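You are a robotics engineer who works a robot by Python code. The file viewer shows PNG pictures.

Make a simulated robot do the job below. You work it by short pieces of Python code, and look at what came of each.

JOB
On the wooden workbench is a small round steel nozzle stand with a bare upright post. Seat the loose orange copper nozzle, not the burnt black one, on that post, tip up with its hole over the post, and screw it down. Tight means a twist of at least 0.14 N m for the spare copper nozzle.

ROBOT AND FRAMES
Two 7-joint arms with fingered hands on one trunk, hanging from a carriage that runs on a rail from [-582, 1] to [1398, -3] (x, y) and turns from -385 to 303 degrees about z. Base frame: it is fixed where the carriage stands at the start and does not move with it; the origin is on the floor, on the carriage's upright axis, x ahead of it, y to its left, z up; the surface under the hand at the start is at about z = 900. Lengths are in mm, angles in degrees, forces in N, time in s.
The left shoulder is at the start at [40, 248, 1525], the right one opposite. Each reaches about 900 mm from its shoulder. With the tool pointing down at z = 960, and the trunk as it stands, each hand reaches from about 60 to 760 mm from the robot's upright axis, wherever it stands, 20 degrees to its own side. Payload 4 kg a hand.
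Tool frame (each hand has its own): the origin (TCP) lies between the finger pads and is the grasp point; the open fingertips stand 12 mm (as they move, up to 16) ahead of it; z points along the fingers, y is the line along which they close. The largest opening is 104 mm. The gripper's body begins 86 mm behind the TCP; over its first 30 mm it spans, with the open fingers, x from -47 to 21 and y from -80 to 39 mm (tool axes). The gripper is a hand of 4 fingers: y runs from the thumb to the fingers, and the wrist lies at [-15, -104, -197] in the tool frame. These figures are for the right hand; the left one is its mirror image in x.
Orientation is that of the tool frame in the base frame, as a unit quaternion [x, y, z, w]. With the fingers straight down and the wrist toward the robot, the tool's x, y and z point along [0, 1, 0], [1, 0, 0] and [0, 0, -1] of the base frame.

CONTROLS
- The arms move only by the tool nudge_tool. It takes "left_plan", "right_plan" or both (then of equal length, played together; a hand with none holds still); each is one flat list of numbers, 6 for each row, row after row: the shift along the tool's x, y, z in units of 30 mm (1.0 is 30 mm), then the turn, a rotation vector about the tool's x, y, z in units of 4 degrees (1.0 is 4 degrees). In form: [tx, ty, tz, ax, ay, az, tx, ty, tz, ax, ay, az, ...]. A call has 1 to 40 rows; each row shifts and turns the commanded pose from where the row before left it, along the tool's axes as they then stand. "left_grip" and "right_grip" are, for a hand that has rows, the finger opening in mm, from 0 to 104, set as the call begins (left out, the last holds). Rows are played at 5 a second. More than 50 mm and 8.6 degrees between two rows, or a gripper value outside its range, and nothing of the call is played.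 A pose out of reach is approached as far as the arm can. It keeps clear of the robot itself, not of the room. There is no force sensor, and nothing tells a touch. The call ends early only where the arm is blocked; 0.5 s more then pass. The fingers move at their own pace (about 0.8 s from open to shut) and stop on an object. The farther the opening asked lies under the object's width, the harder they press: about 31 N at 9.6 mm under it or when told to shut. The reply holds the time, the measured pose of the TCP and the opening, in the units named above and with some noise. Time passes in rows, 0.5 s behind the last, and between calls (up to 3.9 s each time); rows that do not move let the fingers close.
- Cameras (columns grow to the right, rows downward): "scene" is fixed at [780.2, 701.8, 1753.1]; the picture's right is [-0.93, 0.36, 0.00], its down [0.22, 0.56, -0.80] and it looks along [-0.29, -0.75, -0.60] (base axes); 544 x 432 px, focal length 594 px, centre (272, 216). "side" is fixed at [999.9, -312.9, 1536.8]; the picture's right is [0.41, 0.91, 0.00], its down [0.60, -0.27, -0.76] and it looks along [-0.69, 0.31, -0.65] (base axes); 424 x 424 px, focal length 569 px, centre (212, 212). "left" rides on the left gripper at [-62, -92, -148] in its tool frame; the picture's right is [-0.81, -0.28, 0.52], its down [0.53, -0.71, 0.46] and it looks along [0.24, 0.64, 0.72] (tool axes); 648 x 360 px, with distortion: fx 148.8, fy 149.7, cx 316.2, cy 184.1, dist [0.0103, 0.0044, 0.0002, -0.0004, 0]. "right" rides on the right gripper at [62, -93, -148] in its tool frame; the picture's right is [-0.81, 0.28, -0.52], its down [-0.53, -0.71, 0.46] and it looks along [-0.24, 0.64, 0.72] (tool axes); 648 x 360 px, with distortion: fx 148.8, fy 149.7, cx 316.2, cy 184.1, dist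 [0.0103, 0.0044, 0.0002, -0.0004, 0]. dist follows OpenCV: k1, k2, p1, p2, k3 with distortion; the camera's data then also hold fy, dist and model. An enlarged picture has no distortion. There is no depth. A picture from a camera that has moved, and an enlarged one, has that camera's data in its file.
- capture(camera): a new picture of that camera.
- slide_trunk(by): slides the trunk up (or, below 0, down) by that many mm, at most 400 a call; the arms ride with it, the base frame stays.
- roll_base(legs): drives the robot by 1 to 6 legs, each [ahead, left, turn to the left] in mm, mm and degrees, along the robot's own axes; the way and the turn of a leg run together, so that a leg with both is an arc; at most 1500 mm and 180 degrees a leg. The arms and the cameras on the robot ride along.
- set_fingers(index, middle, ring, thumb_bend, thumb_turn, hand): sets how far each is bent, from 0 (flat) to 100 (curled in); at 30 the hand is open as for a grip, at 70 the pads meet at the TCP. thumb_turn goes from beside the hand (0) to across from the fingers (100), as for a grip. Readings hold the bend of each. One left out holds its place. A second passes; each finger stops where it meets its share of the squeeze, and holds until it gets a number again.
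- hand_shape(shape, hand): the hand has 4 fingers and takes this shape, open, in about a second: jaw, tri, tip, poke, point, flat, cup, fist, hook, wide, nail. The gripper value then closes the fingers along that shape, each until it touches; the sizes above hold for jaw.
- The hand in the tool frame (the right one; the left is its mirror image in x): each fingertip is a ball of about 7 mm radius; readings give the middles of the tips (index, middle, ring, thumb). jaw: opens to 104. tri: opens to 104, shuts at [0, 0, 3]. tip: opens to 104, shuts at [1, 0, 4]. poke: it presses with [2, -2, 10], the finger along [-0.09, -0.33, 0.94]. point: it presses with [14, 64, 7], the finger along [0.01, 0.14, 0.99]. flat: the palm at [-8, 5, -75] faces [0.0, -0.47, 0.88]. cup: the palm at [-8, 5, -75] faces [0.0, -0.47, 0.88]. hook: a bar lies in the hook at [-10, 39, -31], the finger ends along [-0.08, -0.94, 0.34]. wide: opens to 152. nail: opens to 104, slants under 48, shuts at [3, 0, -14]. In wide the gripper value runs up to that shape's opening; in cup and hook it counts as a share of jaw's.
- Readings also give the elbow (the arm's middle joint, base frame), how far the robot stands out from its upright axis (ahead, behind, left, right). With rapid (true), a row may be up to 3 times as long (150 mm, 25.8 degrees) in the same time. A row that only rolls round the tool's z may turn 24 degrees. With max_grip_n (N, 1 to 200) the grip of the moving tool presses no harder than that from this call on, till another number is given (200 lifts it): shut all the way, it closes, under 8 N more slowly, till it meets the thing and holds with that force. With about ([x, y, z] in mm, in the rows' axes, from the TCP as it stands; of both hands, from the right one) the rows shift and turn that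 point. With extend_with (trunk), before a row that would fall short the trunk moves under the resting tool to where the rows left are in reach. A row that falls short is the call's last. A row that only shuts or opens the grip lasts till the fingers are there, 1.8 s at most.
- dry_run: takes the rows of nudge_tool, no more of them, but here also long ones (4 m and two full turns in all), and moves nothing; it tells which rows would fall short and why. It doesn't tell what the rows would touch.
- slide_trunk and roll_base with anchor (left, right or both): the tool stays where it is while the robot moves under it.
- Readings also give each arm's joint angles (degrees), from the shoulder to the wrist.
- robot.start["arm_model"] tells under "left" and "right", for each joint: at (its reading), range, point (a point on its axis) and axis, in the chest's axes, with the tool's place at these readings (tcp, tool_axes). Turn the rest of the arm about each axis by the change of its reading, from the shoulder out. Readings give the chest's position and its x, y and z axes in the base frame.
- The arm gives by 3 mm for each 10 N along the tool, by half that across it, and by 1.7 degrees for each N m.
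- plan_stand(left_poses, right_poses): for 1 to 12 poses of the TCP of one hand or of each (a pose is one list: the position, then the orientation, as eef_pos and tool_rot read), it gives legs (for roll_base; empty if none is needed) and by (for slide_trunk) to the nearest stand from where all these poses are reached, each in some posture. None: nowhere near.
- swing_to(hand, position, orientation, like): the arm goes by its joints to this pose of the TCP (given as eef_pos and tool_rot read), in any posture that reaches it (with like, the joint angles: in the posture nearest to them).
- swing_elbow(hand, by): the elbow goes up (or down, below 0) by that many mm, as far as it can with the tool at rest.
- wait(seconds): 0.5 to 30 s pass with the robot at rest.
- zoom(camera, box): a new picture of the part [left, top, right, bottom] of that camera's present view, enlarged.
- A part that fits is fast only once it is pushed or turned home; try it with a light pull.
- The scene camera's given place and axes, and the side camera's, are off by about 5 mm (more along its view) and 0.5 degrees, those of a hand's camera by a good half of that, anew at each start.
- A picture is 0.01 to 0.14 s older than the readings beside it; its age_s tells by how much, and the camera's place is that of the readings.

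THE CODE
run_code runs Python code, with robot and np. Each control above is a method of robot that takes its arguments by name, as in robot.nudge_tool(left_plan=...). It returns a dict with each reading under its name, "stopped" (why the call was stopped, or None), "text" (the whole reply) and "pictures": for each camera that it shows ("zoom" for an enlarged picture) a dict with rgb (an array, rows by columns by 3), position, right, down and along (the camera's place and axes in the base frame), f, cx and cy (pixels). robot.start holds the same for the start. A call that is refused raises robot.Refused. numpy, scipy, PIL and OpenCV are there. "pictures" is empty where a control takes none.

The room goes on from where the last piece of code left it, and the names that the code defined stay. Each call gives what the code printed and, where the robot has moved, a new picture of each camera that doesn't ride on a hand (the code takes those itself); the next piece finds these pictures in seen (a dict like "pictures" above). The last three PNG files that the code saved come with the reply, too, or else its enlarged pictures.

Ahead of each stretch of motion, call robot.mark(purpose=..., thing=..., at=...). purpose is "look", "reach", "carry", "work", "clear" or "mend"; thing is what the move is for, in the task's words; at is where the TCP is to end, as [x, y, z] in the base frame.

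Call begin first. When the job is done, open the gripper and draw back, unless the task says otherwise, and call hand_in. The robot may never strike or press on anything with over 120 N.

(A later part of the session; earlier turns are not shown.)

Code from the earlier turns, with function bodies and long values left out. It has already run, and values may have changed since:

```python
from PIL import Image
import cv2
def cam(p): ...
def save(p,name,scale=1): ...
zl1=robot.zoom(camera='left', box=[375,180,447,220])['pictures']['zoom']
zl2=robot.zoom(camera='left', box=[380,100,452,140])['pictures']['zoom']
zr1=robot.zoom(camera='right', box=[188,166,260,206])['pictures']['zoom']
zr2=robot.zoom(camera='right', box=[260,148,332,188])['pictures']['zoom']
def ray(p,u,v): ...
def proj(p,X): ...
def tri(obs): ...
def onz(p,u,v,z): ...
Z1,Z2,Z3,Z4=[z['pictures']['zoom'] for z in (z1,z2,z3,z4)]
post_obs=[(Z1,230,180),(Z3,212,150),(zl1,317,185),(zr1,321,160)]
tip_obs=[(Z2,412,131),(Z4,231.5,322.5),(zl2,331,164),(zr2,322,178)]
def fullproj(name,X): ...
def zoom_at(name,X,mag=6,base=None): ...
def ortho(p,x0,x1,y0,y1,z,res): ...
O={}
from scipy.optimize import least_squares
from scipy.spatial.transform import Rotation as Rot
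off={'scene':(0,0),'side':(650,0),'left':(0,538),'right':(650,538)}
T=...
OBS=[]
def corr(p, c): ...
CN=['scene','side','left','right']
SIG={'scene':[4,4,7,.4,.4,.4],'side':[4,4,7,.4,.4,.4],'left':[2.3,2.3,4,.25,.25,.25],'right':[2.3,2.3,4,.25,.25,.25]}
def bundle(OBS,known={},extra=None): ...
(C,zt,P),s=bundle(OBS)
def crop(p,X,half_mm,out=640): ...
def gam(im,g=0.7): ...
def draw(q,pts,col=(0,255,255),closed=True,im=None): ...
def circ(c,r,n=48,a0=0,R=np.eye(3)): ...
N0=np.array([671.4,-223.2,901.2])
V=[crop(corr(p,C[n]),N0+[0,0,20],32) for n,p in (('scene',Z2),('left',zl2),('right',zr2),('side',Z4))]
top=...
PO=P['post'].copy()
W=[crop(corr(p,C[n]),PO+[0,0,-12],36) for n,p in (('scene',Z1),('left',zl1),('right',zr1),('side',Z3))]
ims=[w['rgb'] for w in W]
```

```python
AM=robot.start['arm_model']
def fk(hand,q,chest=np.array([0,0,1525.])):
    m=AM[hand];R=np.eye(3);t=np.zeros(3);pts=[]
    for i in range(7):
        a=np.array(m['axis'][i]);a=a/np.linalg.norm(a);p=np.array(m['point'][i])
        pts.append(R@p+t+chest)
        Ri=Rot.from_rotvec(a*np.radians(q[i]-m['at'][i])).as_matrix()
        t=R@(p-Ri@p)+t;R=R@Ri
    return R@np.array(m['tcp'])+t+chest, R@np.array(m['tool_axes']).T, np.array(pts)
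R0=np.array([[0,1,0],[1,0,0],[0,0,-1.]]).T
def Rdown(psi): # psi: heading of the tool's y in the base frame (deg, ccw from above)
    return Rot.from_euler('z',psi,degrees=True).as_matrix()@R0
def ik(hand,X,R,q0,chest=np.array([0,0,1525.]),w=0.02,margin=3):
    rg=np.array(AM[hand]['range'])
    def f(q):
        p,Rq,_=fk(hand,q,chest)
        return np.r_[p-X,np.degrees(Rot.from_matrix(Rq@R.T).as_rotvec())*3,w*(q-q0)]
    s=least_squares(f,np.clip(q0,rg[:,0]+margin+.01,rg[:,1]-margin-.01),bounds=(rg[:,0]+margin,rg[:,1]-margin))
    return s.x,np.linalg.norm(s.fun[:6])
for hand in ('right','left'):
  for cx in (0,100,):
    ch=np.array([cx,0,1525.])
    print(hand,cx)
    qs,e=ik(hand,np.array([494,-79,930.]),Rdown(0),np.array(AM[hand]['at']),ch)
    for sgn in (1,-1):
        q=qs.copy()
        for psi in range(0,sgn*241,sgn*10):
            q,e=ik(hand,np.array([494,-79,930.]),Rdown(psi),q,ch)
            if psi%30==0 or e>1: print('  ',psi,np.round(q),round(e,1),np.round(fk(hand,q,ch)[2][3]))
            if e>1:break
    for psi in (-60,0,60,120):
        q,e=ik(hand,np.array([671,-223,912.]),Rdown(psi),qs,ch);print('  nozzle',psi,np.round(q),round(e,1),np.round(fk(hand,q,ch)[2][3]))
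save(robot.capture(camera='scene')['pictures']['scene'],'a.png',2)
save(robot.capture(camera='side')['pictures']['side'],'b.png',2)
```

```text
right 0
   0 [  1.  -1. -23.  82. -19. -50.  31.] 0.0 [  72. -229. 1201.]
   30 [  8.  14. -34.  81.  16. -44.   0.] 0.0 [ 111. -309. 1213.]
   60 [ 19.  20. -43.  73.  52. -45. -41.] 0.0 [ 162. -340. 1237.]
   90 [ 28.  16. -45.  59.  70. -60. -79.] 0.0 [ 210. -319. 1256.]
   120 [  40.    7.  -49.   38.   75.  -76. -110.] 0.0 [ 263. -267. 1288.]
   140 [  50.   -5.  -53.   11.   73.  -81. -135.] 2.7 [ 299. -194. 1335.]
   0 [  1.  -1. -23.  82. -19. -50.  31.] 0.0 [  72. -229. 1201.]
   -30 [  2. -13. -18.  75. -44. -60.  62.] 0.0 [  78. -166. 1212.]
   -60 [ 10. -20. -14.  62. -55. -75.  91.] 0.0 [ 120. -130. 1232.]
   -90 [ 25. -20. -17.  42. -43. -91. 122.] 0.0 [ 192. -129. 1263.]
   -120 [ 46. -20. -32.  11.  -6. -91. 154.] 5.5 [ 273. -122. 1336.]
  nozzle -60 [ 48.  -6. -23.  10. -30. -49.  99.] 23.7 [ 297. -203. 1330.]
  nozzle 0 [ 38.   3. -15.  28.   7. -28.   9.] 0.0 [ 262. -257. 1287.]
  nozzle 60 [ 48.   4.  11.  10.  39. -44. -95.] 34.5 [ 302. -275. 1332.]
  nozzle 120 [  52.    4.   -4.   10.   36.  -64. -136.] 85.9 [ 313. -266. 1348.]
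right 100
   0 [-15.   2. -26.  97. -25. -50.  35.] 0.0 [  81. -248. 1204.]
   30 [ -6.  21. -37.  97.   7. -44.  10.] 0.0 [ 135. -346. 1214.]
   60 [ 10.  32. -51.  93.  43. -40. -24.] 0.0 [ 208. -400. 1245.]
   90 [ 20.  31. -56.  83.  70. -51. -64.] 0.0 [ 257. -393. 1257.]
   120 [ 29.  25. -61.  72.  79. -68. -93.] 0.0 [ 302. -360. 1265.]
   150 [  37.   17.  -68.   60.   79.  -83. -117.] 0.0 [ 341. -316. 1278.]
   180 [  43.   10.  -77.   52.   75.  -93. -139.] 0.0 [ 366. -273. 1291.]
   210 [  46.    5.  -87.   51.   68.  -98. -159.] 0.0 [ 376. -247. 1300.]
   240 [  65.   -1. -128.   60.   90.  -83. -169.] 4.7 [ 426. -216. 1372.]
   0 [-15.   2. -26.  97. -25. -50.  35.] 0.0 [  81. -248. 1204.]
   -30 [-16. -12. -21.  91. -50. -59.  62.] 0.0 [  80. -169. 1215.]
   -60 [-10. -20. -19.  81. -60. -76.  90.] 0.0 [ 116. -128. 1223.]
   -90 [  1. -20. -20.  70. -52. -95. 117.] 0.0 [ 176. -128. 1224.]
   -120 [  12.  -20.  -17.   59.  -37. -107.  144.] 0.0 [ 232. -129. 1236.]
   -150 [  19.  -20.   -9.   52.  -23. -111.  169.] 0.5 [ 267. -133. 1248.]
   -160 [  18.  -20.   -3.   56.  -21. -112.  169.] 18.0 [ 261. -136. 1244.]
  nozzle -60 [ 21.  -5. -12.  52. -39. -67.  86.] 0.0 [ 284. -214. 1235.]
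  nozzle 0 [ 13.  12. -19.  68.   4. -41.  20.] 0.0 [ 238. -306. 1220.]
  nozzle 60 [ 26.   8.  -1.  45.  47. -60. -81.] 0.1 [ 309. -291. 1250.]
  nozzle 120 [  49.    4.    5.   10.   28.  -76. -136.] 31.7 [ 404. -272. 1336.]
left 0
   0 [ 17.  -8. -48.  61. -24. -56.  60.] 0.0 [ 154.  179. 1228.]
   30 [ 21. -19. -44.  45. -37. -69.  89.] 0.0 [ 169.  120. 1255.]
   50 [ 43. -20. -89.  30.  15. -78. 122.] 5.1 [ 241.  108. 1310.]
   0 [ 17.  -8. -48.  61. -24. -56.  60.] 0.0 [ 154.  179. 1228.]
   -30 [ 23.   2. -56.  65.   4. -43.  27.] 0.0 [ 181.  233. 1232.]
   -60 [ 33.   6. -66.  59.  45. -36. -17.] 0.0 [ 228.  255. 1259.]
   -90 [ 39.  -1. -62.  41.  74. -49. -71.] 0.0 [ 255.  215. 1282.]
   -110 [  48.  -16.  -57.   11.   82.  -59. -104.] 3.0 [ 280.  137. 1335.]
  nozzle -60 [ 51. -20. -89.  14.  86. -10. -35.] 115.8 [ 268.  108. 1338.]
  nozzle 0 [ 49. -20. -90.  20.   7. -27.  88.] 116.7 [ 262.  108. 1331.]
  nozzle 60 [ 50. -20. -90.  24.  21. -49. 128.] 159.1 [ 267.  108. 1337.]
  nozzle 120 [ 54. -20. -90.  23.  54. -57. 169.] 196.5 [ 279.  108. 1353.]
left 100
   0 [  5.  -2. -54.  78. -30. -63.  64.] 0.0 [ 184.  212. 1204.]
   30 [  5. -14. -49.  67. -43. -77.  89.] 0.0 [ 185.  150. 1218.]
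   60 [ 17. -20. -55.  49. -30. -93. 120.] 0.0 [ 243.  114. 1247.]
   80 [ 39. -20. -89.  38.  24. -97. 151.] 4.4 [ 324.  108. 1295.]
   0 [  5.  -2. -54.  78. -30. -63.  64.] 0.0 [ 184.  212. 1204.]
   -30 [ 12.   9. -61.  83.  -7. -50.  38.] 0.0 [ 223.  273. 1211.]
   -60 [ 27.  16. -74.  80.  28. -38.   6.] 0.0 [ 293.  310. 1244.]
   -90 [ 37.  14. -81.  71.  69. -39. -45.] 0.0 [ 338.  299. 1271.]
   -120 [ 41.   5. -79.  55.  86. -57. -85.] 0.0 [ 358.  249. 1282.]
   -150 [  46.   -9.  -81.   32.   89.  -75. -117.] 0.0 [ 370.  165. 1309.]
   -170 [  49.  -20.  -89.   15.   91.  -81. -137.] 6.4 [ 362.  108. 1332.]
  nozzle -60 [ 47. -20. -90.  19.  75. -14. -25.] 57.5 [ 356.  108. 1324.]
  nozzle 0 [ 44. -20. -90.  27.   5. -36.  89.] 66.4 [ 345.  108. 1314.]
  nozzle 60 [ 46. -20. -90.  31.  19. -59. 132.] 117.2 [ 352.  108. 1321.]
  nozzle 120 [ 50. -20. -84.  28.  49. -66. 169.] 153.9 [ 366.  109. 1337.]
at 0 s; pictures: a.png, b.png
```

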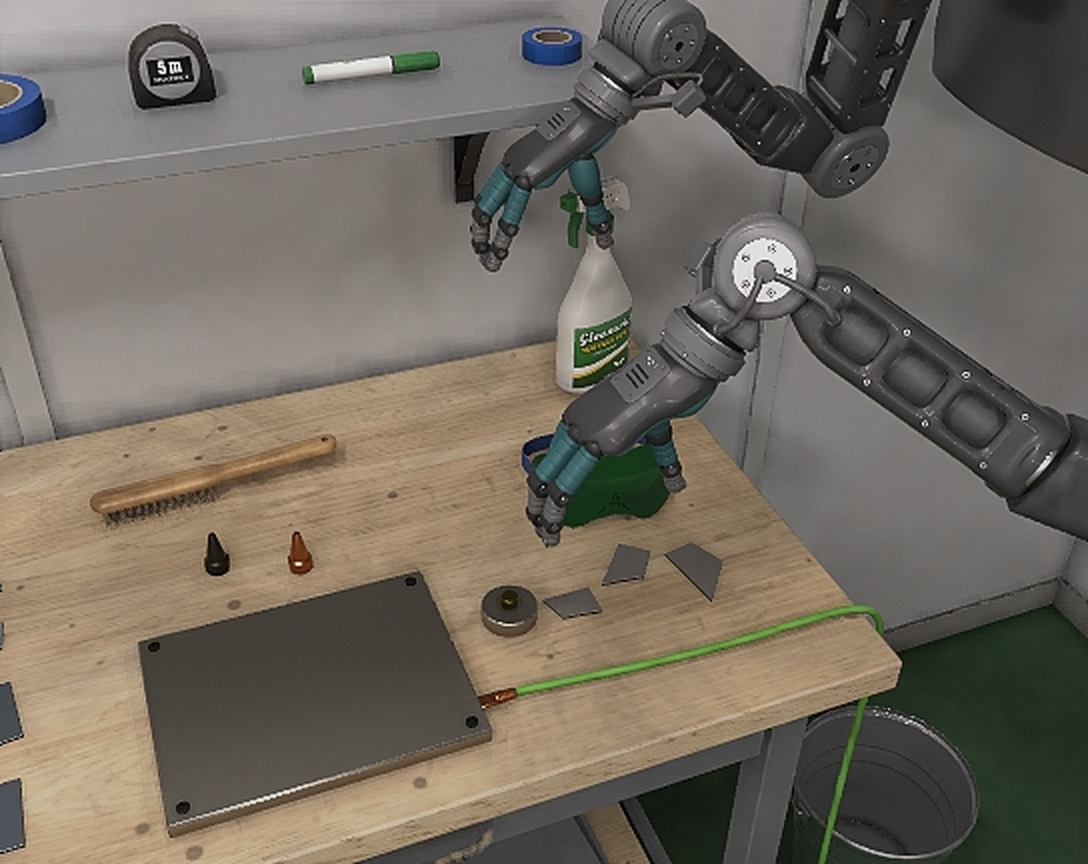

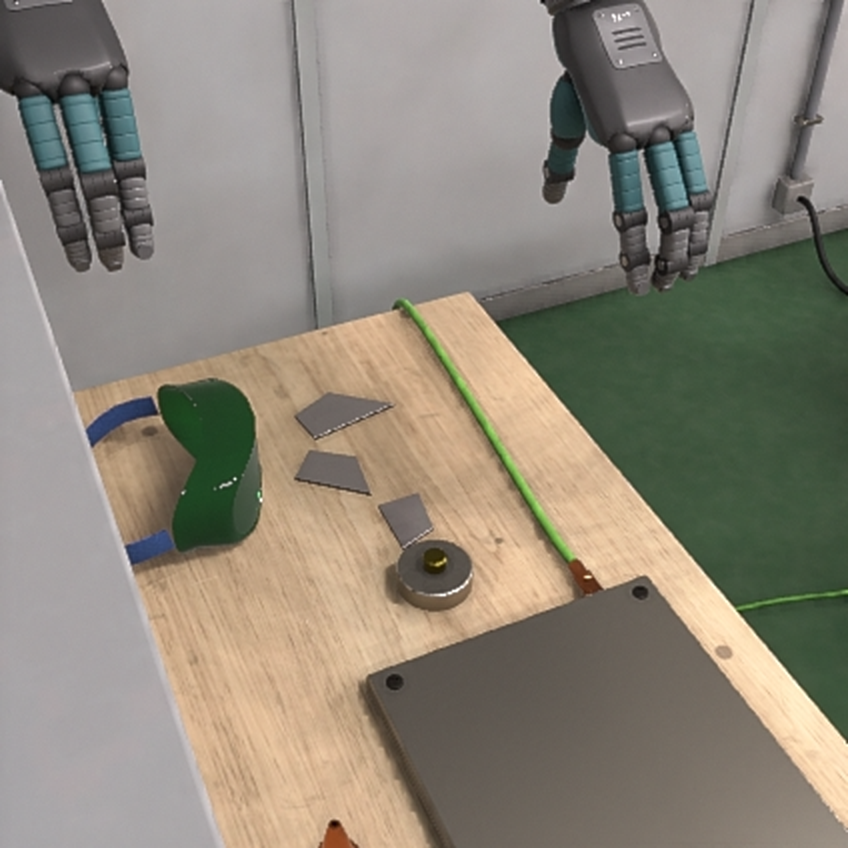

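```python
S=corr(robot.start['pictures']['scene'],C['scene']);D=corr(robot.start['pictures']['side'],C['side'])
for z in (1280,1300,1320,1340,1360):
    print(z,onz(S,0,87.5,z),onz(S,240,56,z),onz(D,0,90,z),onz(D,111,424,z))
za=robot.zoom(camera='scene',box=[200,0,400,160])['pictures']['zoom'];save(za,'a.png',2)
zb=robot.zoom(camera='right',box=[370,20,648,200])['pictures']['zoom'];save(zb,'b.png',2)
```

```text
1280 [ 865.43 -430.22 1280.  ] [ 397.52 -423.49 1280.  ] [ 484.24 -299.47 1280.  ] [ 849.06 -301.17 1280.  ]
1300 [ 861.83 -382.3  1300.  ] [ 413.68 -375.86 1300.  ] [ 523.38 -300.53 1300.  ] [ 860.5 -302.1 1300. ]
1320 [ 858.23 -334.38 1320.  ] [ 429.83 -328.22 1320.  ] [ 562.52 -301.6  1320.  ] [ 871.95 -303.04 1320.  ]
1340 [ 854.63 -286.46 1340.  ] [ 445.98 -280.58 1340.  ] [ 601.66 -302.66 1340.  ] [ 883.4  -303.98 1340.  ]
1360 [ 851.03 -238.54 1360.  ] [ 462.14 -232.95 1360.  ] [ 640.8  -303.73 1360.  ] [ 894.85 -304.91 1360.  ]
at 0 s; pictures: a.png, b.png
```

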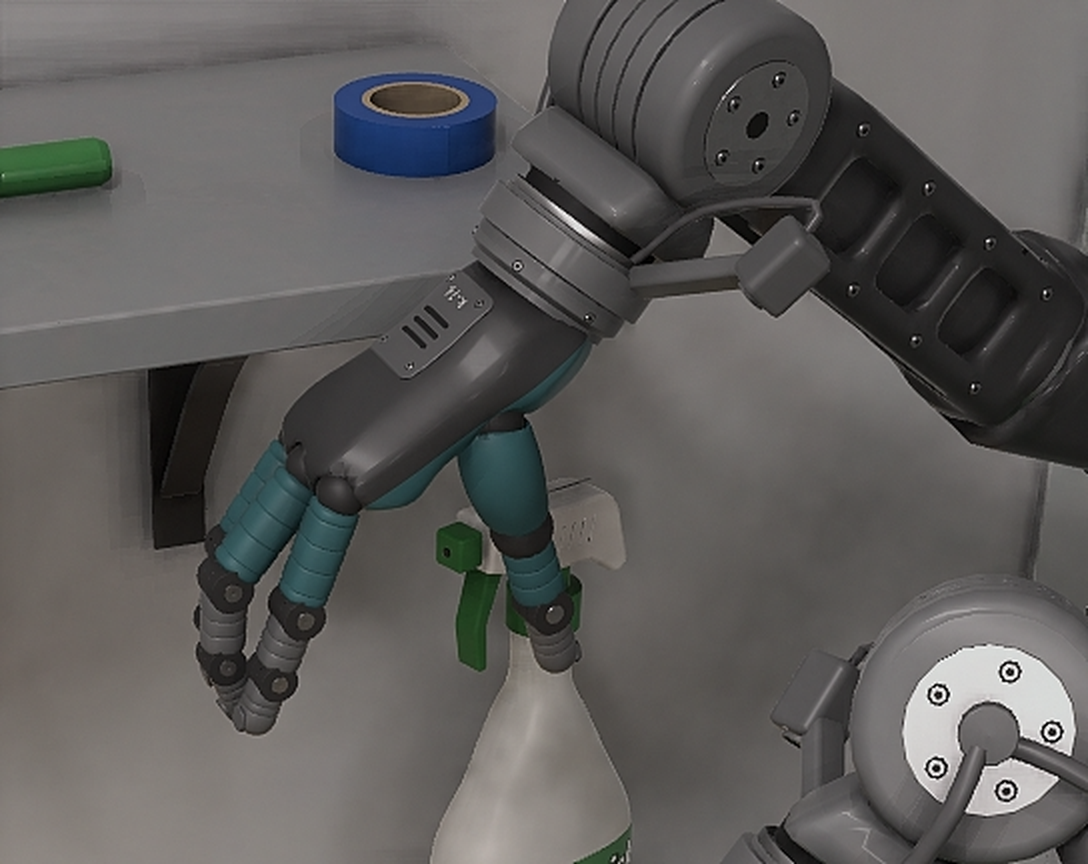

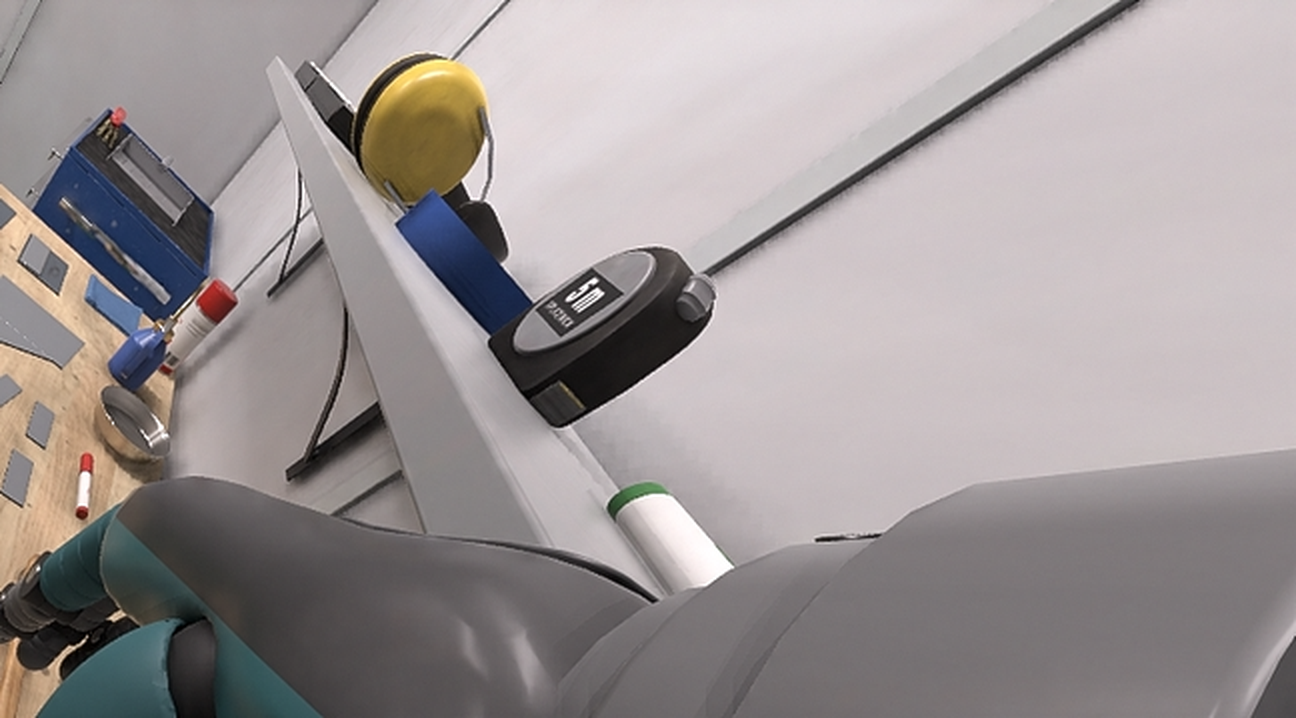

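```python
zac=corr(za,C['scene'])
print('back corner',onz(zac,450/2,45/2,1333),'front lower',onz(zac,710/2,255/2,1311), 'lower edge',onz(zac,0,386/2,1311))
print('bottle top',onz(zac,600/2,480/2,1130))
def pose(r,hand='right'):
    return np.array(r[hand+'_eef_pos'],float),Rot.from_quat(r[hand+'_tool_rot']).as_matrix()
def rows_between(poses):
    out=[]
    for (p0,Ra),(p1,Rb) in zip(poses[:-1],poses[1:]):
        out+=list(Ra.T@(p1-p0)/30)+list(np.degrees(Rot.from_matrix(Ra.T@Rb).as_rotvec())/4)
    return [float(x) for x in out]
p0=pose(robot.start)
ps=[p0,(np.array([560,-200,1060.]),Rdown(0)),(np.array([671,-223,980.]),Rdown(0)),(np.array([671,-223,912.]),Rdown(0)),(np.array([671,-223,960.]),Rdown(0))]
for a in (60,120,60,0,-30,-60,-90,-120): ps.append((np.array([494,-79,935.]),Rdown(a)))
r=robot.dry_run(right_plan=rows_between(ps));print(r)
```

```text
back corner [ 259.81 -527.47 1333.  ] front lower [ 235.15 -331.35 1311.  ] lower edge [ 517.55 -304.78 1311.  ]
bottle top [ 182.9  -521.78 1130.  ]
{'stopped': None, 'text': 'right hand would fall short: row 12 (row 12: the arm would meet the other arm; short by 1.0 mm and 32.0 degrees; the last pose is in reach with the trunk moved by -150.0 mm; with extend_with the robot looks for a place from which the rows are in reach)\nright fingertips at the last pose, as now bent (base frame): [[470.0, -134.0, 932.0], [455.0, -126.0, 931.0], [440.0, -117.0, 935.0], [523.0, -29.0, 933.0]]', 'right hand would fall short': 'row 12 (row 12: the arm would meet the other arm; short by 1.0 mm and 32.0 degrees; the last pose is in reach with the trunk moved by -150.0 mm; with extend_with the robot looks for a place from which the rows are in reach)', 'right fingertips at the last pose, as now bent (base frame)': [[470.0, -134.0, 932.0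], [455.0, -126.0, 931.0], [440.0, -117.0, 935.0], [523.0, -29.0, 933.0]], 'pictures': {}}
at 0 s; pictures: scene, side
```

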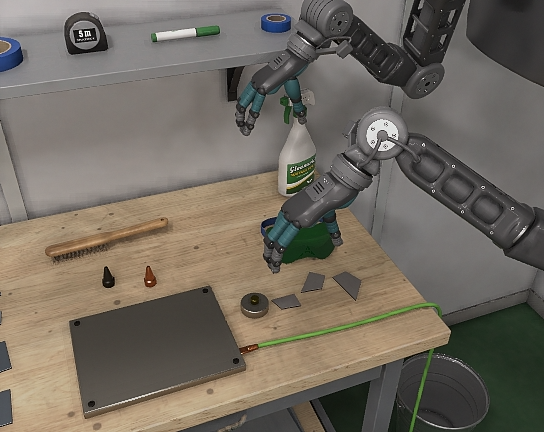

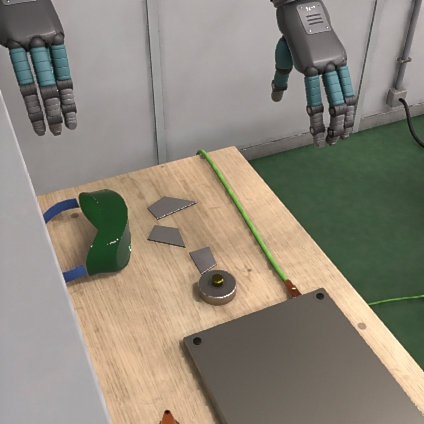

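```python
print('bottle base',onz(S,298,186,901),'goggles',onz(D,130,262,901),onz(D,88,270,901))
def shelf_dist(pts):
    segs=[(pts[1],pts[3]),(pts[3],pts[5]),(pts[5],pts[6])]
    best=1e9
    for a,b in segs:
        for t in np.linspace(0,1,21):
            x=a+t*(b-a);c=np.clip(x,[250,-530,1311],[2000,-302,1333]);best=min(best,np.linalg.norm(x-c))
    return round(best)
hand='right'
for cz in (1425,1385,1350):
    ch=np.array([0,0,cz*1.]);print(cz)
    qs,e=ik(hand,np.array([494,-79,930.]),Rdown(0),np.array(AM[hand]['at']),ch)
    for sgn in (1,-1):
        q=qs.copy()
        for psi in range(0,sgn*241,sgn*10):
            q,e=ik(hand,np.array([494,-79,930.]),Rdown(psi),q,ch)
            if (psi%60==0 or psi in(-90,150) or e>1) and (psi or sgn>0): print('  ',psi,np.round(q),round(e,1),np.round(fk(hand,q,ch)[2][3]),shelf_dist(fk(hand,q,ch)[2]))
            if e>1:break
    for psi in (-60,0,60):
        q,e=ik(hand,np.array([671,-223,912.]),Rdown(psi),qs,ch);print('  nozzle',psi,np.round(q),round(e,1),np.round(fk(hand,q,ch)[2][3]),shelf_dist(fk(hand,q,ch)[2]))
print(shelf_dist(fk('right',AM['right']['at'])[2]))
```

```text
bottle base [ 238.62 -448.54  901.  ] goggles [ 383.89 -178.42  901.  ] [ 373.34 -242.61  901.  ]
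1425
   0 [  1.   1. -25.  99. -15. -66.  27.] 0.0 [  71. -243. 1101.] 206
   60 [ 15.  21. -33.  92.  45. -62. -33.] 0.0 [ 146. -348. 1133.] 159
   120 [ 36.  15. -42.  64.  70. -88. -94.] 0.0 [ 244. -313. 1179.] 89
   150 [  45.    8.  -51.   49.   70.  -99. -121.] 0.0 [ 285. -270. 1211.] 65
   180 [  52.    1.  -61.   38.   66. -107. -147.] 0.0 [ 305. -227. 1237.] 75
   220 [  68.    1. -106.   47.   90.  -98. -169.] 6.1 [ 337. -223. 1293.] 71
   -60 [  6. -20. -19.  82. -53. -88.  80.] 0.0 [ 102. -129. 1128.] 211
   -90 [  18.  -20.  -19.   67.  -46. -106.  109.] 0.0 [ 162. -128. 1148.] 189
   -110 [  25.  -20.  -17.   58.  -38. -112.  129.] 6.6 [ 195. -129. 1164.] 175
  nozzle -60 [ 41.  -4. -17.  40. -29. -72.  83.] 0.0 [ 274. -217. 1200.] 99
  nozzle 0 [ 29.   8. -15.  61.   7. -51.  12.] 0.0 [ 220. -285. 1156.] 115
  nozzle 60 [ 50.   5.   5.  23.  38. -63. -82.] 0.1 [ 306. -281. 1240.] 40
1385
   0 [  2.   2. -26. 105. -14. -72.  26.] 0.0 [  78. -246. 1061.] 207
   60 [ 15.  20. -29.  97.  43. -68. -31.] 0.0 [ 146. -344. 1092.] 173
   120 [ 35.  16. -39.  71.  69. -92. -90.] 0.0 [ 243. -318. 1140.] 115
   150 [  45.   10.  -47.   57.   70. -104. -116.] 0.0 [ 283. -283. 1170.] 89
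   180 [  52.    5.  -59.   48.   67. -112. -141.] 0.0 [ 306. -249. 1197.] 81
   230 [  74.    5. -109.   60.   90. -100. -169.] 10.8 [ 350. -245. 1285.] 56
   -60 [  7. -19. -22.  88. -52. -94.  77.] 0.0 [ 106. -132. 1088.] 210
   -90 [  18.  -20.  -21.   74.  -47. -111.  105.] 0.0 [ 161. -127. 1108.] 194
   -100 [  19.  -20.  -19.   72.  -45. -112.  114.] 12.5 [ 166. -128. 1110.] 193
  nozzle -60 [ 39.  -3. -15.  50. -29. -79.  78.] 0.0 [ 265. -221. 1151.] 122
  nozzle 0 [ 28.   9. -14.  68.   7. -58.  11.] 0.0 [ 218. -290. 1115.] 138
  nozzle 60 [ 44.   7.  -1.  40.  41. -70. -73.] 0.1 [ 287. -288. 1176.] 84
1350
   0 [  3.   2. -26. 109. -13. -78.  26.] 0.0 [  87. -246. 1028.] 209
   60 [ 15.  19. -27. 101.  42. -74. -30.] 0.0 [ 149. -338. 1056.] 185
   120 [ 35.  16. -36.  76.  69. -97. -86.] 0.0 [ 244. -319. 1106.] 138
   150 [  45.   11.  -45.   63.   70. -109. -112.] 0.0 [ 283. -288. 1137.] 114
   180 [  56.    9.  -66.   55.   78. -112. -136.] 0.0 [ 318. -271. 1181.] 86
   230 [  76.    7. -106.   63.   90. -104. -169.] 6.2 [ 354. -256. 1261.] 53
   -60 [  9. -18. -24.  92. -51. -99.  74.] 0.0 [ 113. -136. 1053.] 211
   -90 [  16.  -20.  -21.   81.  -49. -112.  101.] 10.8 [ 152. -127. 1069.] 203
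  nozzle -60 [ 38.  -3. -15.  57. -29. -84.  75.] 0.0 [ 263. -223. 1114.] 143
  nozzle 0 [ 28.   9. -13.  73.   7. -63.  11.] 0.0 [ 219. -292. 1081.] 157
  nozzle 60 [ 43.   8.  -2.  48.  42. -75. -68.] 0.0 [ 281. -293. 1135.] 114
48
at 0 s; pictures: none, as the robot has not moved
```

```python
from scipy.interpolate import CubicSpline
def ease(n):
    t=np.linspace(0,1,n+1);return 0.5*(t*t*(3-2*t))+0.5*t
def path(way,n,e=True):
    # way: list of (xyz,psi); smooth curve through them, n rows
    Wp=np.array([np.r_[w[0],w[1]] for w in way],float)
    d=np.r_[0,np.cumsum(np.sqrt((np.diff(Wp[:,:3],axis=0)**2).sum(1)+(np.diff(Wp[:,3])*3)**2)+1e-6)]
    cs=CubicSpline(d/d[-1],Wp,bc_type='natural')
    return [(x[:3],Rdown(x[3])) for x in cs(ease(n) if e else np.linspace(0,1,n+1))]
def simq(ps,q,ch,hand='right'):
    for p,R in ps:
        q,e=ik(hand,p,R,np.array(q),ch);pts=fk(hand,q,ch)[2]
        print(np.round(p),np.round(pts[3]),shelf_dist(pts),round(e,1))
    return q
pr=path([([391,-241.5,1207.8],0),([440,-185,1185],0),([530,-150,1160],0)],7)
pl=path([([456.4,53.6,1146.2],0),([420,230,1146.2],0)],7)
q=simq(pr,AM['right']['at'],np.array([0,0,1525.]))
print(robot.dry_run(right_plan=rows_between(pr),left_plan=rows_between(pl))['text'])
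robot.mark(purpose='reach',thing='orange copper nozzle',at=[671,-223,912])
r=robot.hand_shape(shape='tri',hand='right');print(r['text'])
```

```text
[ 391. -242. 1208.] [  15. -349. 1216.] 40 8.2
[ 401. -227. 1203.] [  14. -343. 1214.] 47 0.0
[ 416. -208. 1195.] [  30. -332. 1210.] 52 0.0
[ 436. -188. 1186.] [  49. -319. 1207.] 61 0.0
[ 461. -172. 1178.] [  71. -307. 1206.] 66 0.0
[ 488. -161. 1170.] [  94. -297. 1207.] 70 0.0
[ 513. -154. 1164.] [ 113. -289. 1210.] 74 0.0
[ 530. -150. 1160.] [ 126. -284. 1213.] 77 0.0
every row is in reach
left fingertips at the last pose, as now bent (base frame): [[478.0, 224.0, 1143.0], [479.0, 241.0, 1142.0], [480.0, 258.0, 1146.0], [361.0, 230.0, 1144.0]]
right fingertips at the last pose, as now bent (base frame): [[588.0, -145.0, 1157.0], [589.0, -162.0, 1156.0], [589.0, -179.0, 1160.0], [471.0, -151.0, 1158.0]]
time: 0.9
left_eef_pos: [456.4, 53.7, 1146.0]
left_tool_rot: [0.707, 0.707, -0.001, 0.0]
left_gripper_width: 103.8
left_shape: jaw
left_bend: [30.0, 30.0, 30.0, 30.0, 97.0]
left_fingertips: [[-6.2, 58.1, 3.1], [11.3, 58.8, 4.7], [28.0, 60.0, 0.0], [0.7, -59.4, 2.0]]
left_joint angles: [8.9, 11.1, -38.1, 117.6, -9.1, -88.9, 38.8]
left_elbow: [114.9, 294.1, 1208.1]
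right_eef_pos: [391.1, -240.8, 1207.6]
right_tool_rot: [0.707, 0.707, 0.0, 0.0]
right_gripper_width: 101.8
right_shape: tri
right_bend: [31.0, 30.0, 92.0, 30.0, 97.0]
right_fingertips: [[8.7, 58.1, 3.2], [-8.0, 58.7, 3.9], [-24.3, -6.8, -49.9], [-0.1, -58.8, 1.9]]
right_joint angles: [-12.7, 19.2, -2.6, 143.0, 10.2, -91.3, 16.8]
right_elbow: [1.6, -351.4, 1219.1]
trunk travel left (down, up): [-647.0, 116.0]
robot x, y, heading: [-2.5, 1.5, -0.1]
stands out: [533.0, 94.0, 364.0, 419.0]
chest position: [-0.5, -0.1, 1524.9]
chest axes: [[1.0, 0.0, 0.0], [0.0, 1.0, 0.0], [0.0, 0.0, 1.0]]
at 1 s; pictures: scene, side
```

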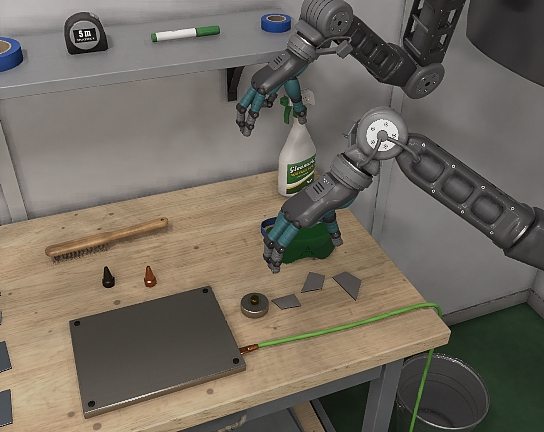

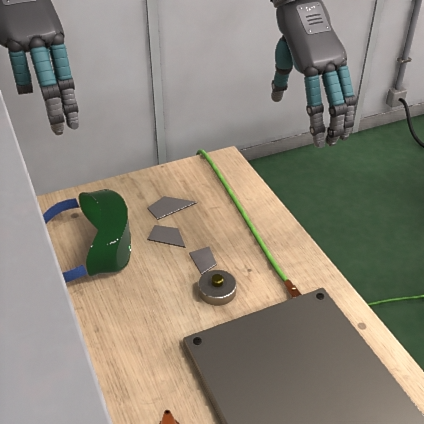

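```python
def show(r,keys=('right_eef_pos','right_tool_rot','right_gripper_width','right_bend','right_fingertips','right_joint angles','right_elbow','left_eef_pos','chest position')):
    print('t',r['time'],'stopped',r['stopped'])
    for k in keys: print(' ',k,r.get(k))
    p,R=pose(r);print('  psi',round(np.degrees(np.arctan2(R[1,1],R[0,1])),2),'z axis',np.round(R[:,2],4).tolist())
r=robot.nudge_tool(right_plan=rows_between(pr),left_plan=rows_between(pl),right_grip=46)
cmd=pr[-1]
show(r);print(shelf_dist(fk('right',r['right_joint angles'],np.array(r['chest position']))[2]))
for dz in (0,-40,-80,-120,-160): print(dz,shelf_dist(fk('right',r['right_joint angles'],np.array(r['chest position'])+[0,0,dz])[2]))
```

```text
t 2.8 stopped None
  right_eef_pos [529.3, -150.1, 1158.5]
  right_tool_rot [0.707, 0.707, 0.0, 0.0]
  right_gripper_width 46.4
  right_bend [52.0, 52.0, 95.0, 51.0, 100.0]
  right_fingertips [[9.3, 29.8, 4.0], [-8.7, 30.3, 4.6], [-25.3, -6.9, -55.3], [0.1, -31.6, 3.0]]
  right_joint angles [11.3, 11.2, -20.7, 112.3, 0.7, -84.5, 23.3]
  right_elbow [131.0, -298.4, 1217.1]
  left_eef_pos [419.9, 231.1, 1144.6]
  chest position [-0.6, -0.1, 1525.1]
  psi 0.0 z axis [0.0, 0.0, -1.0]
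68
0 68
-40 95
-80 123
-120 151
-160 179
at 3 s; pictures: scene, side
```

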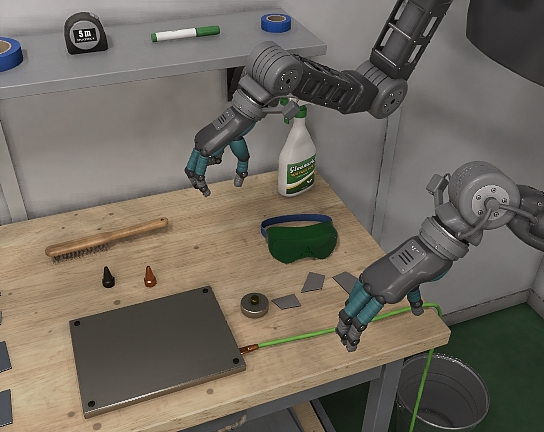

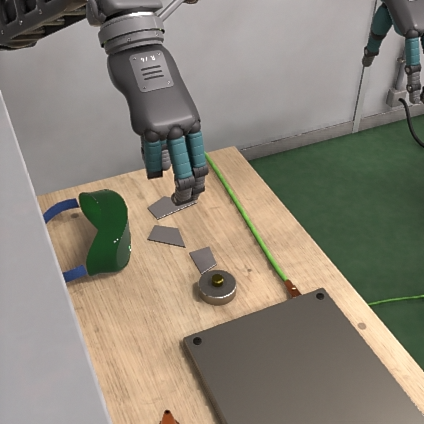

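```python
def grab(name,pts,mag=6):
    base=robot.capture(camera=name)['pictures'][name]
    out={'base':base}
    for k,X in pts.items():
        out[k]=zoom_at(name,X,mag,base)
    return out
G1=grab('right',{k:P[k] for k in ('post','tip','s1','s2','kB','kC','kD','btip')})
robot.mark(purpose='reach',thing='orange copper nozzle',at=[530,-150,1000])
r=robot.slide_trunk(by=-160);show(r)
G2=grab('right',{k:P[k] for k in ('post','tip','s1','s2','kB','kC','kD','btip')})
def patches(G,name,keys,half=14,res=0.125):
    ims=[]
    for k in keys:
        X=P[k];im=gam(ortho(corr(G[k],C[name]),X[0]-half,X[0]+half,X[1]-half,X[1]+half,X[2],res))[:224,:224].copy()
        cv2.drawMarker(im,(112,112),(0,255,255),cv2.MARKER_CROSS,8,1);cv2.putText(im,k,(3,14),0,.5,(255,0,0),1)
        ims.append(im)
    return ims
ks=('post','tip','s1','s2','kB','kC','kD','btip')
a=patches(G1,'right',ks)+patches(G2,'right',ks)
Image.fromarray(np.vstack([np.hstack(a[i:i+4]) for i in range(0,16,4)])).save('a.png')
save(G2['base'],'b.png',2)
```

```text
t 5.3 stopped None
  right_eef_pos [529.0, -149.2, 998.8]
  right_tool_rot [0.707, 0.707, 0.0, 0.0]
  right_gripper_width 46.4
  right_bend [52.0, 52.0, 95.0, 51.0, 100.0]
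  right_fingertips [[9.3, 29.8, 4.0], [-8.7, 30.3, 4.6], [-25.3, -6.9, -55.3], [0.1, -31.6, 3.0]]
  right_joint angles [11.4, 12.0, -21.1, 112.3, 1.1, -84.2, 24.0]
  right_elbow [131.1, -303.9, 1060.6]
  left_eef_pos [420.5, 231.8, 986.7]
  chest position [-0.4, 0.5, 1366.9]
  psi 0.0 z axis [0.0, 0.0, -1.0]
at 5 s; pictures: scene, side, a.png, b.png
```

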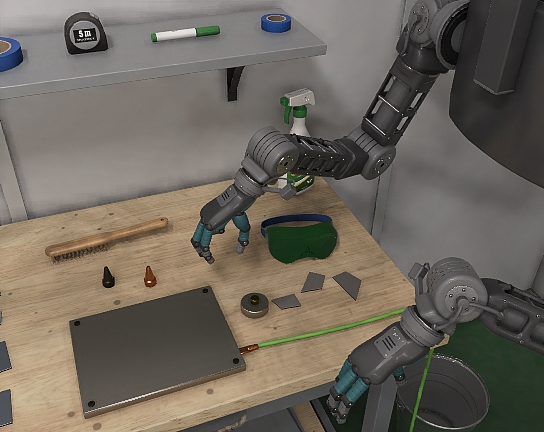

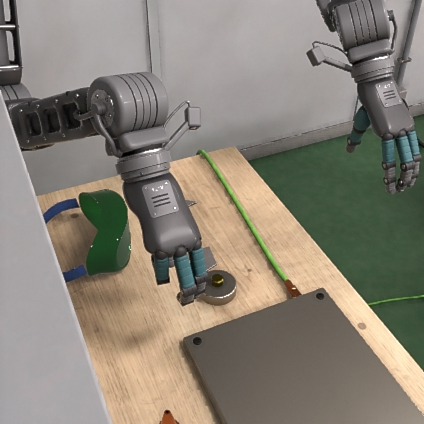

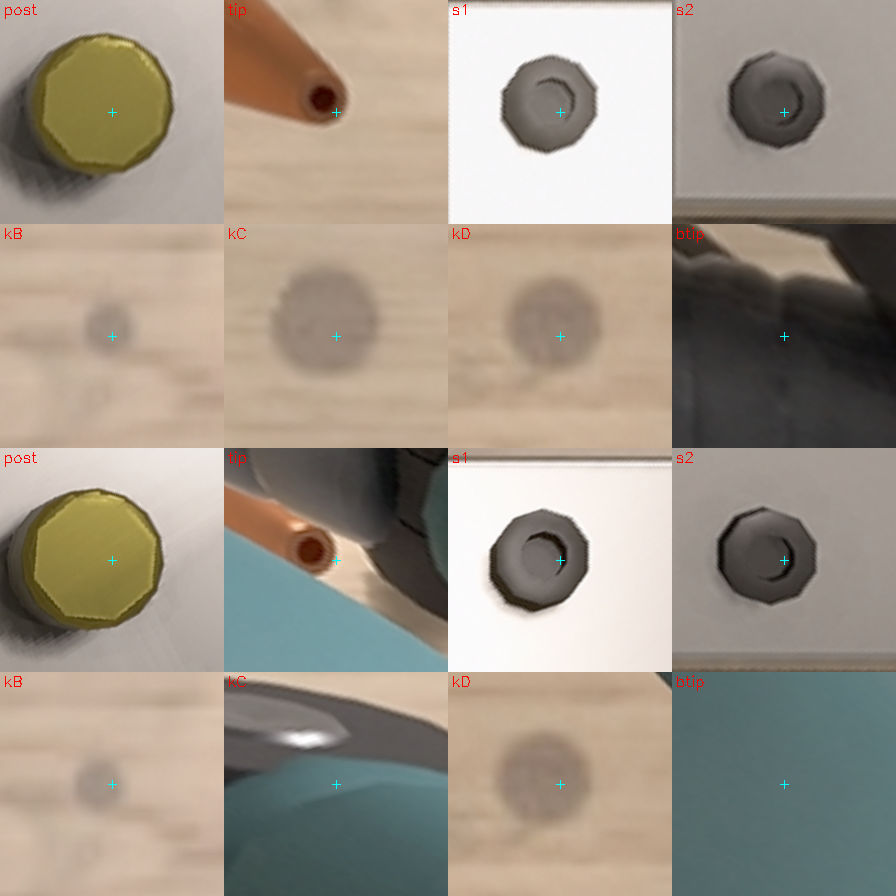

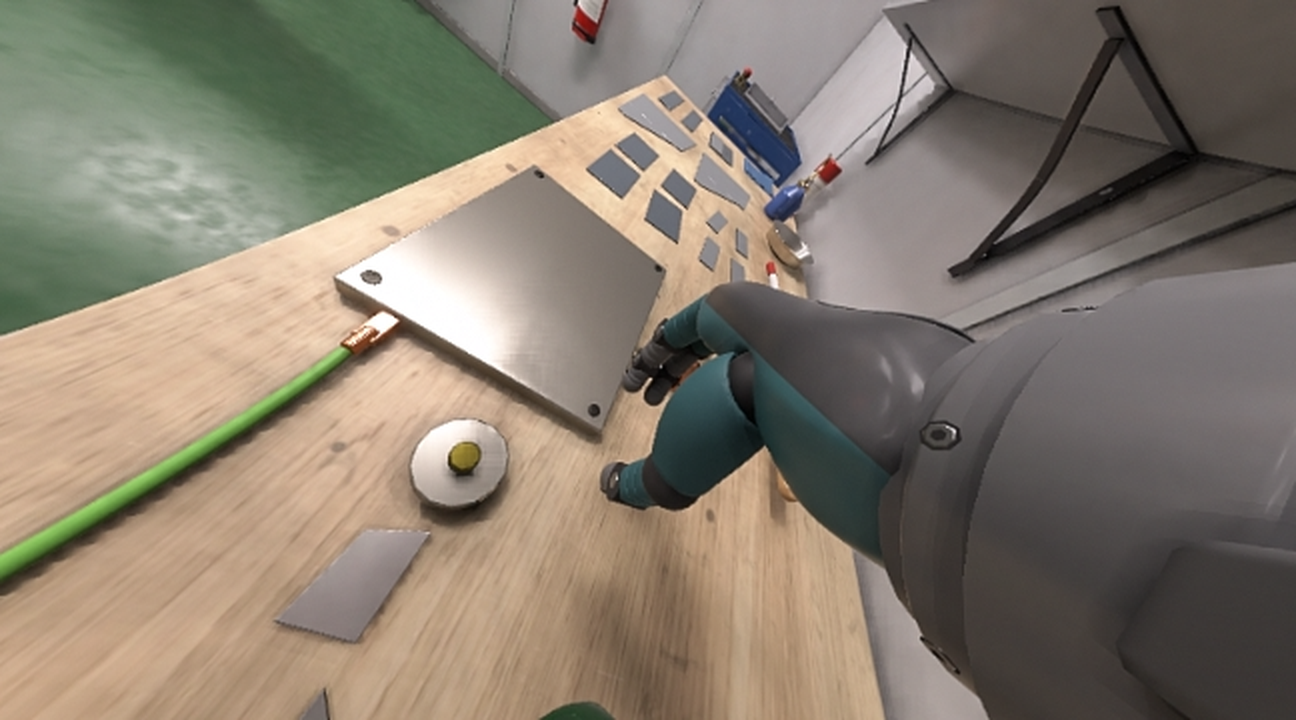

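```python
def addobs(G,name,picks,half=14,res=0.125,s=0.35):
    for k,(px,py) in picks.items():
        X=P[k]+[-half+((px%224)-.5)*res,half-((py%224)-.5)*res,0]
        u,v=proj(corr(G[k],C[name]),X)[0];OBS.append((name,G[k],k,u,v,s))
addobs(G1,'right',dict(post=(104,102),tip=(322,98),s1=(551,103),s2=(779,101),kB=(108,326),kC=(324,322),kD=(553,323)),s=0.5)
addobs(G2,'right',dict(post=(96,558),tip=(311,550),s1=(543,557),s2=(770,556),kB=(99,784),kD=(542,779)),s=0.4)
(C,zt,P),s=bundle(OBS)
print(C,zt);print({k:P[k] for k in ('post','tip','s2')});print(np.sqrt(np.mean(s.fun**2)),np.abs(s.fun).max())
cmd=(np.array([529.5,-149.5,999.5]),Rdown(0))
N=P['tip'].copy();PO=P['post'].copy()
pa=path([(cmd[0],0),([620,-196,986],38),([N[0],N[1],966],60)],10)
ps=pa+[(np.array([N[0],N[1],912]),Rdown(60)),(np.array([N[0],N[1],960]),Rdown(60))]
for a in (120,150,90,30,-30,-60,-75,-90): ps.append((np.array([PO[0],PO[1],935.]),Rdown(a)))
print(robot.dry_run(right_plan=rows_between(ps))['text'])
q=simq(pa,r['right_joint angles'],np.array(r['chest position']))
```

```text
{'scene': array([ 5.06,  2.01, -1.43, -0.03,  0.59, -0.59]), 'side': array([ 1.58, -4.85, -3.81, -0.28, -0.32, -0.06]), 'left': array([ 0.89, -0.04, -0.28, -0.19,  0.22, -0.43]), 'right': array([ 1.  , -0.44,  6.74, -0.07, -0.27, -0.56])} 900.4793418691746
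{'post': array([493.07, -79.55, 929.4 ]), 'tip': array([ 670.98, -222.46,  947.38]), 's2': array([ 574.68, -145.68,  916.58])}
0.6858055219134896 3.258384956153652
every row is in reach
right fingertips at the last pose, as now bent (base frame): [[501.0, -109.0, 931.0], [483.0, -109.0, 931.0], [467.0, -72.0, 990.0], [492.0, -48.0, 932.0]]
[ 530. -150. 1000.] [ 132. -304. 1059.] 178 0.0
[ 539. -154.  999.] [ 138. -312. 1063.] 170 0.0
[ 552. -161.  998.] [ 148. -321. 1068.] 160 0.0
[ 567. -169.  996.] [ 160. -331. 1076.] 149 0.0
[ 584. -177.  994.] [ 175. -340. 1085.] 139 0.0
[ 602. -186.  991.] [ 191. -346. 1096.] 133 0.0
[ 619. -196.  986.] [ 210. -348. 1108.] 131 0.0
[ 635. -204.  981.] [ 229. -347. 1121.] 133 0.0
[ 650. -212.  975.] [ 247. -343. 1135.] 120 0.0
[ 662. -218.  970.] [ 265. -338. 1149.] 106 0.0
[ 671. -222.  966.] [ 279. -332. 1163.] 94 0.0
at 5 s; pictures: scene, side
```

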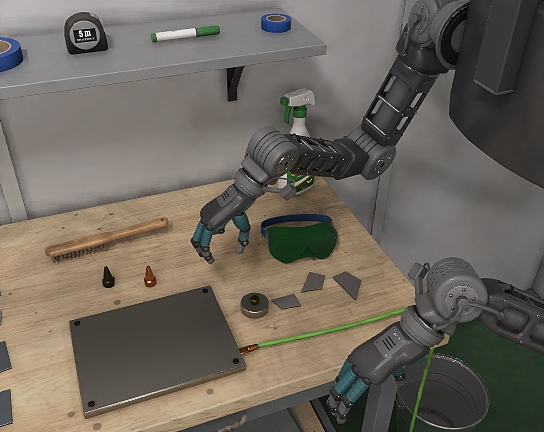

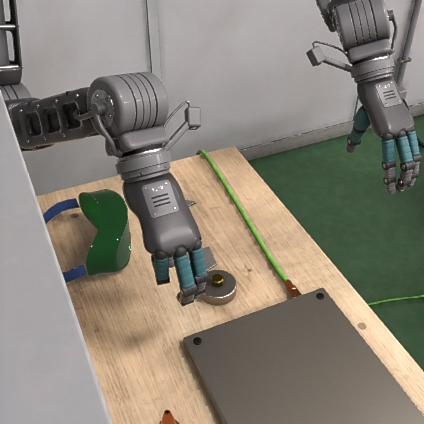

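```python
def chk(rows):
    a=np.array(rows).reshape(-1,6);return np.linalg.norm(a[:,:3],axis=1).max()*30,np.linalg.norm(a[:,3:],axis=1).max()*4
print(chk(rows_between(pa)))
robot.mark(purpose='reach',thing='orange copper nozzle',at=[float(N[0]),float(N[1]),966])
r=robot.nudge_tool(right_plan=rows_between(pa));cmd=pa[-1];show(r)
print(cmd[0],shelf_dist(fk('right',r['right_joint angles'],np.array(r['chest position']))[2]))
G3=grab('right',{k:P[k] for k in ('post','tip','s1','s2','kA','kC','kD','btip')})
a=patches(G3,'right',('post','tip','s1','s2','kA','kC','kD','btip'))
Image.fromarray(np.vstack([np.hstack(a[i:i+4]) for i in range(0,8,4)])).save('a.png')
save(G3['base'],'b.png',2)
zz=zoom_at('right',N+[0,0,-5],4,G3['base']);save(zz,'c.png',2)
```

```text
(np.float64(20.18299508625391), np.float64(7.457594156029419))
t 7.8 stopped None
  right_eef_pos [669.3, -221.0, 964.2]
  right_tool_rot [0.258, 0.966, 0.001, -0.001]
  right_gripper_width 46.4
  right_bend [52.0, 52.0, 95.0, 51.0, 100.0]
  right_fingertips [[9.3, 29.8, 4.0], [-8.7, 30.3, 4.6], [-25.3, -6.9, -55.3], [0.1, -31.6, 3.0]]
  right_joint angles [44.1, 18.0, -20.4, 54.5, 57.9, -73.3, -58.4]
  right_elbow [279.9, -338.8, 1162.6]
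  left_eef_pos [420.2, 231.6, 986.2]
  chest position [-0.6, 0.5, 1366.9]
  psi 60.09 z axis [-0.0014, 0.0024, -1.0]
[ 670.98 -222.46  966.  ] 95
at 8 s; pictures: scene, side, a.png, b.png, c.png
```

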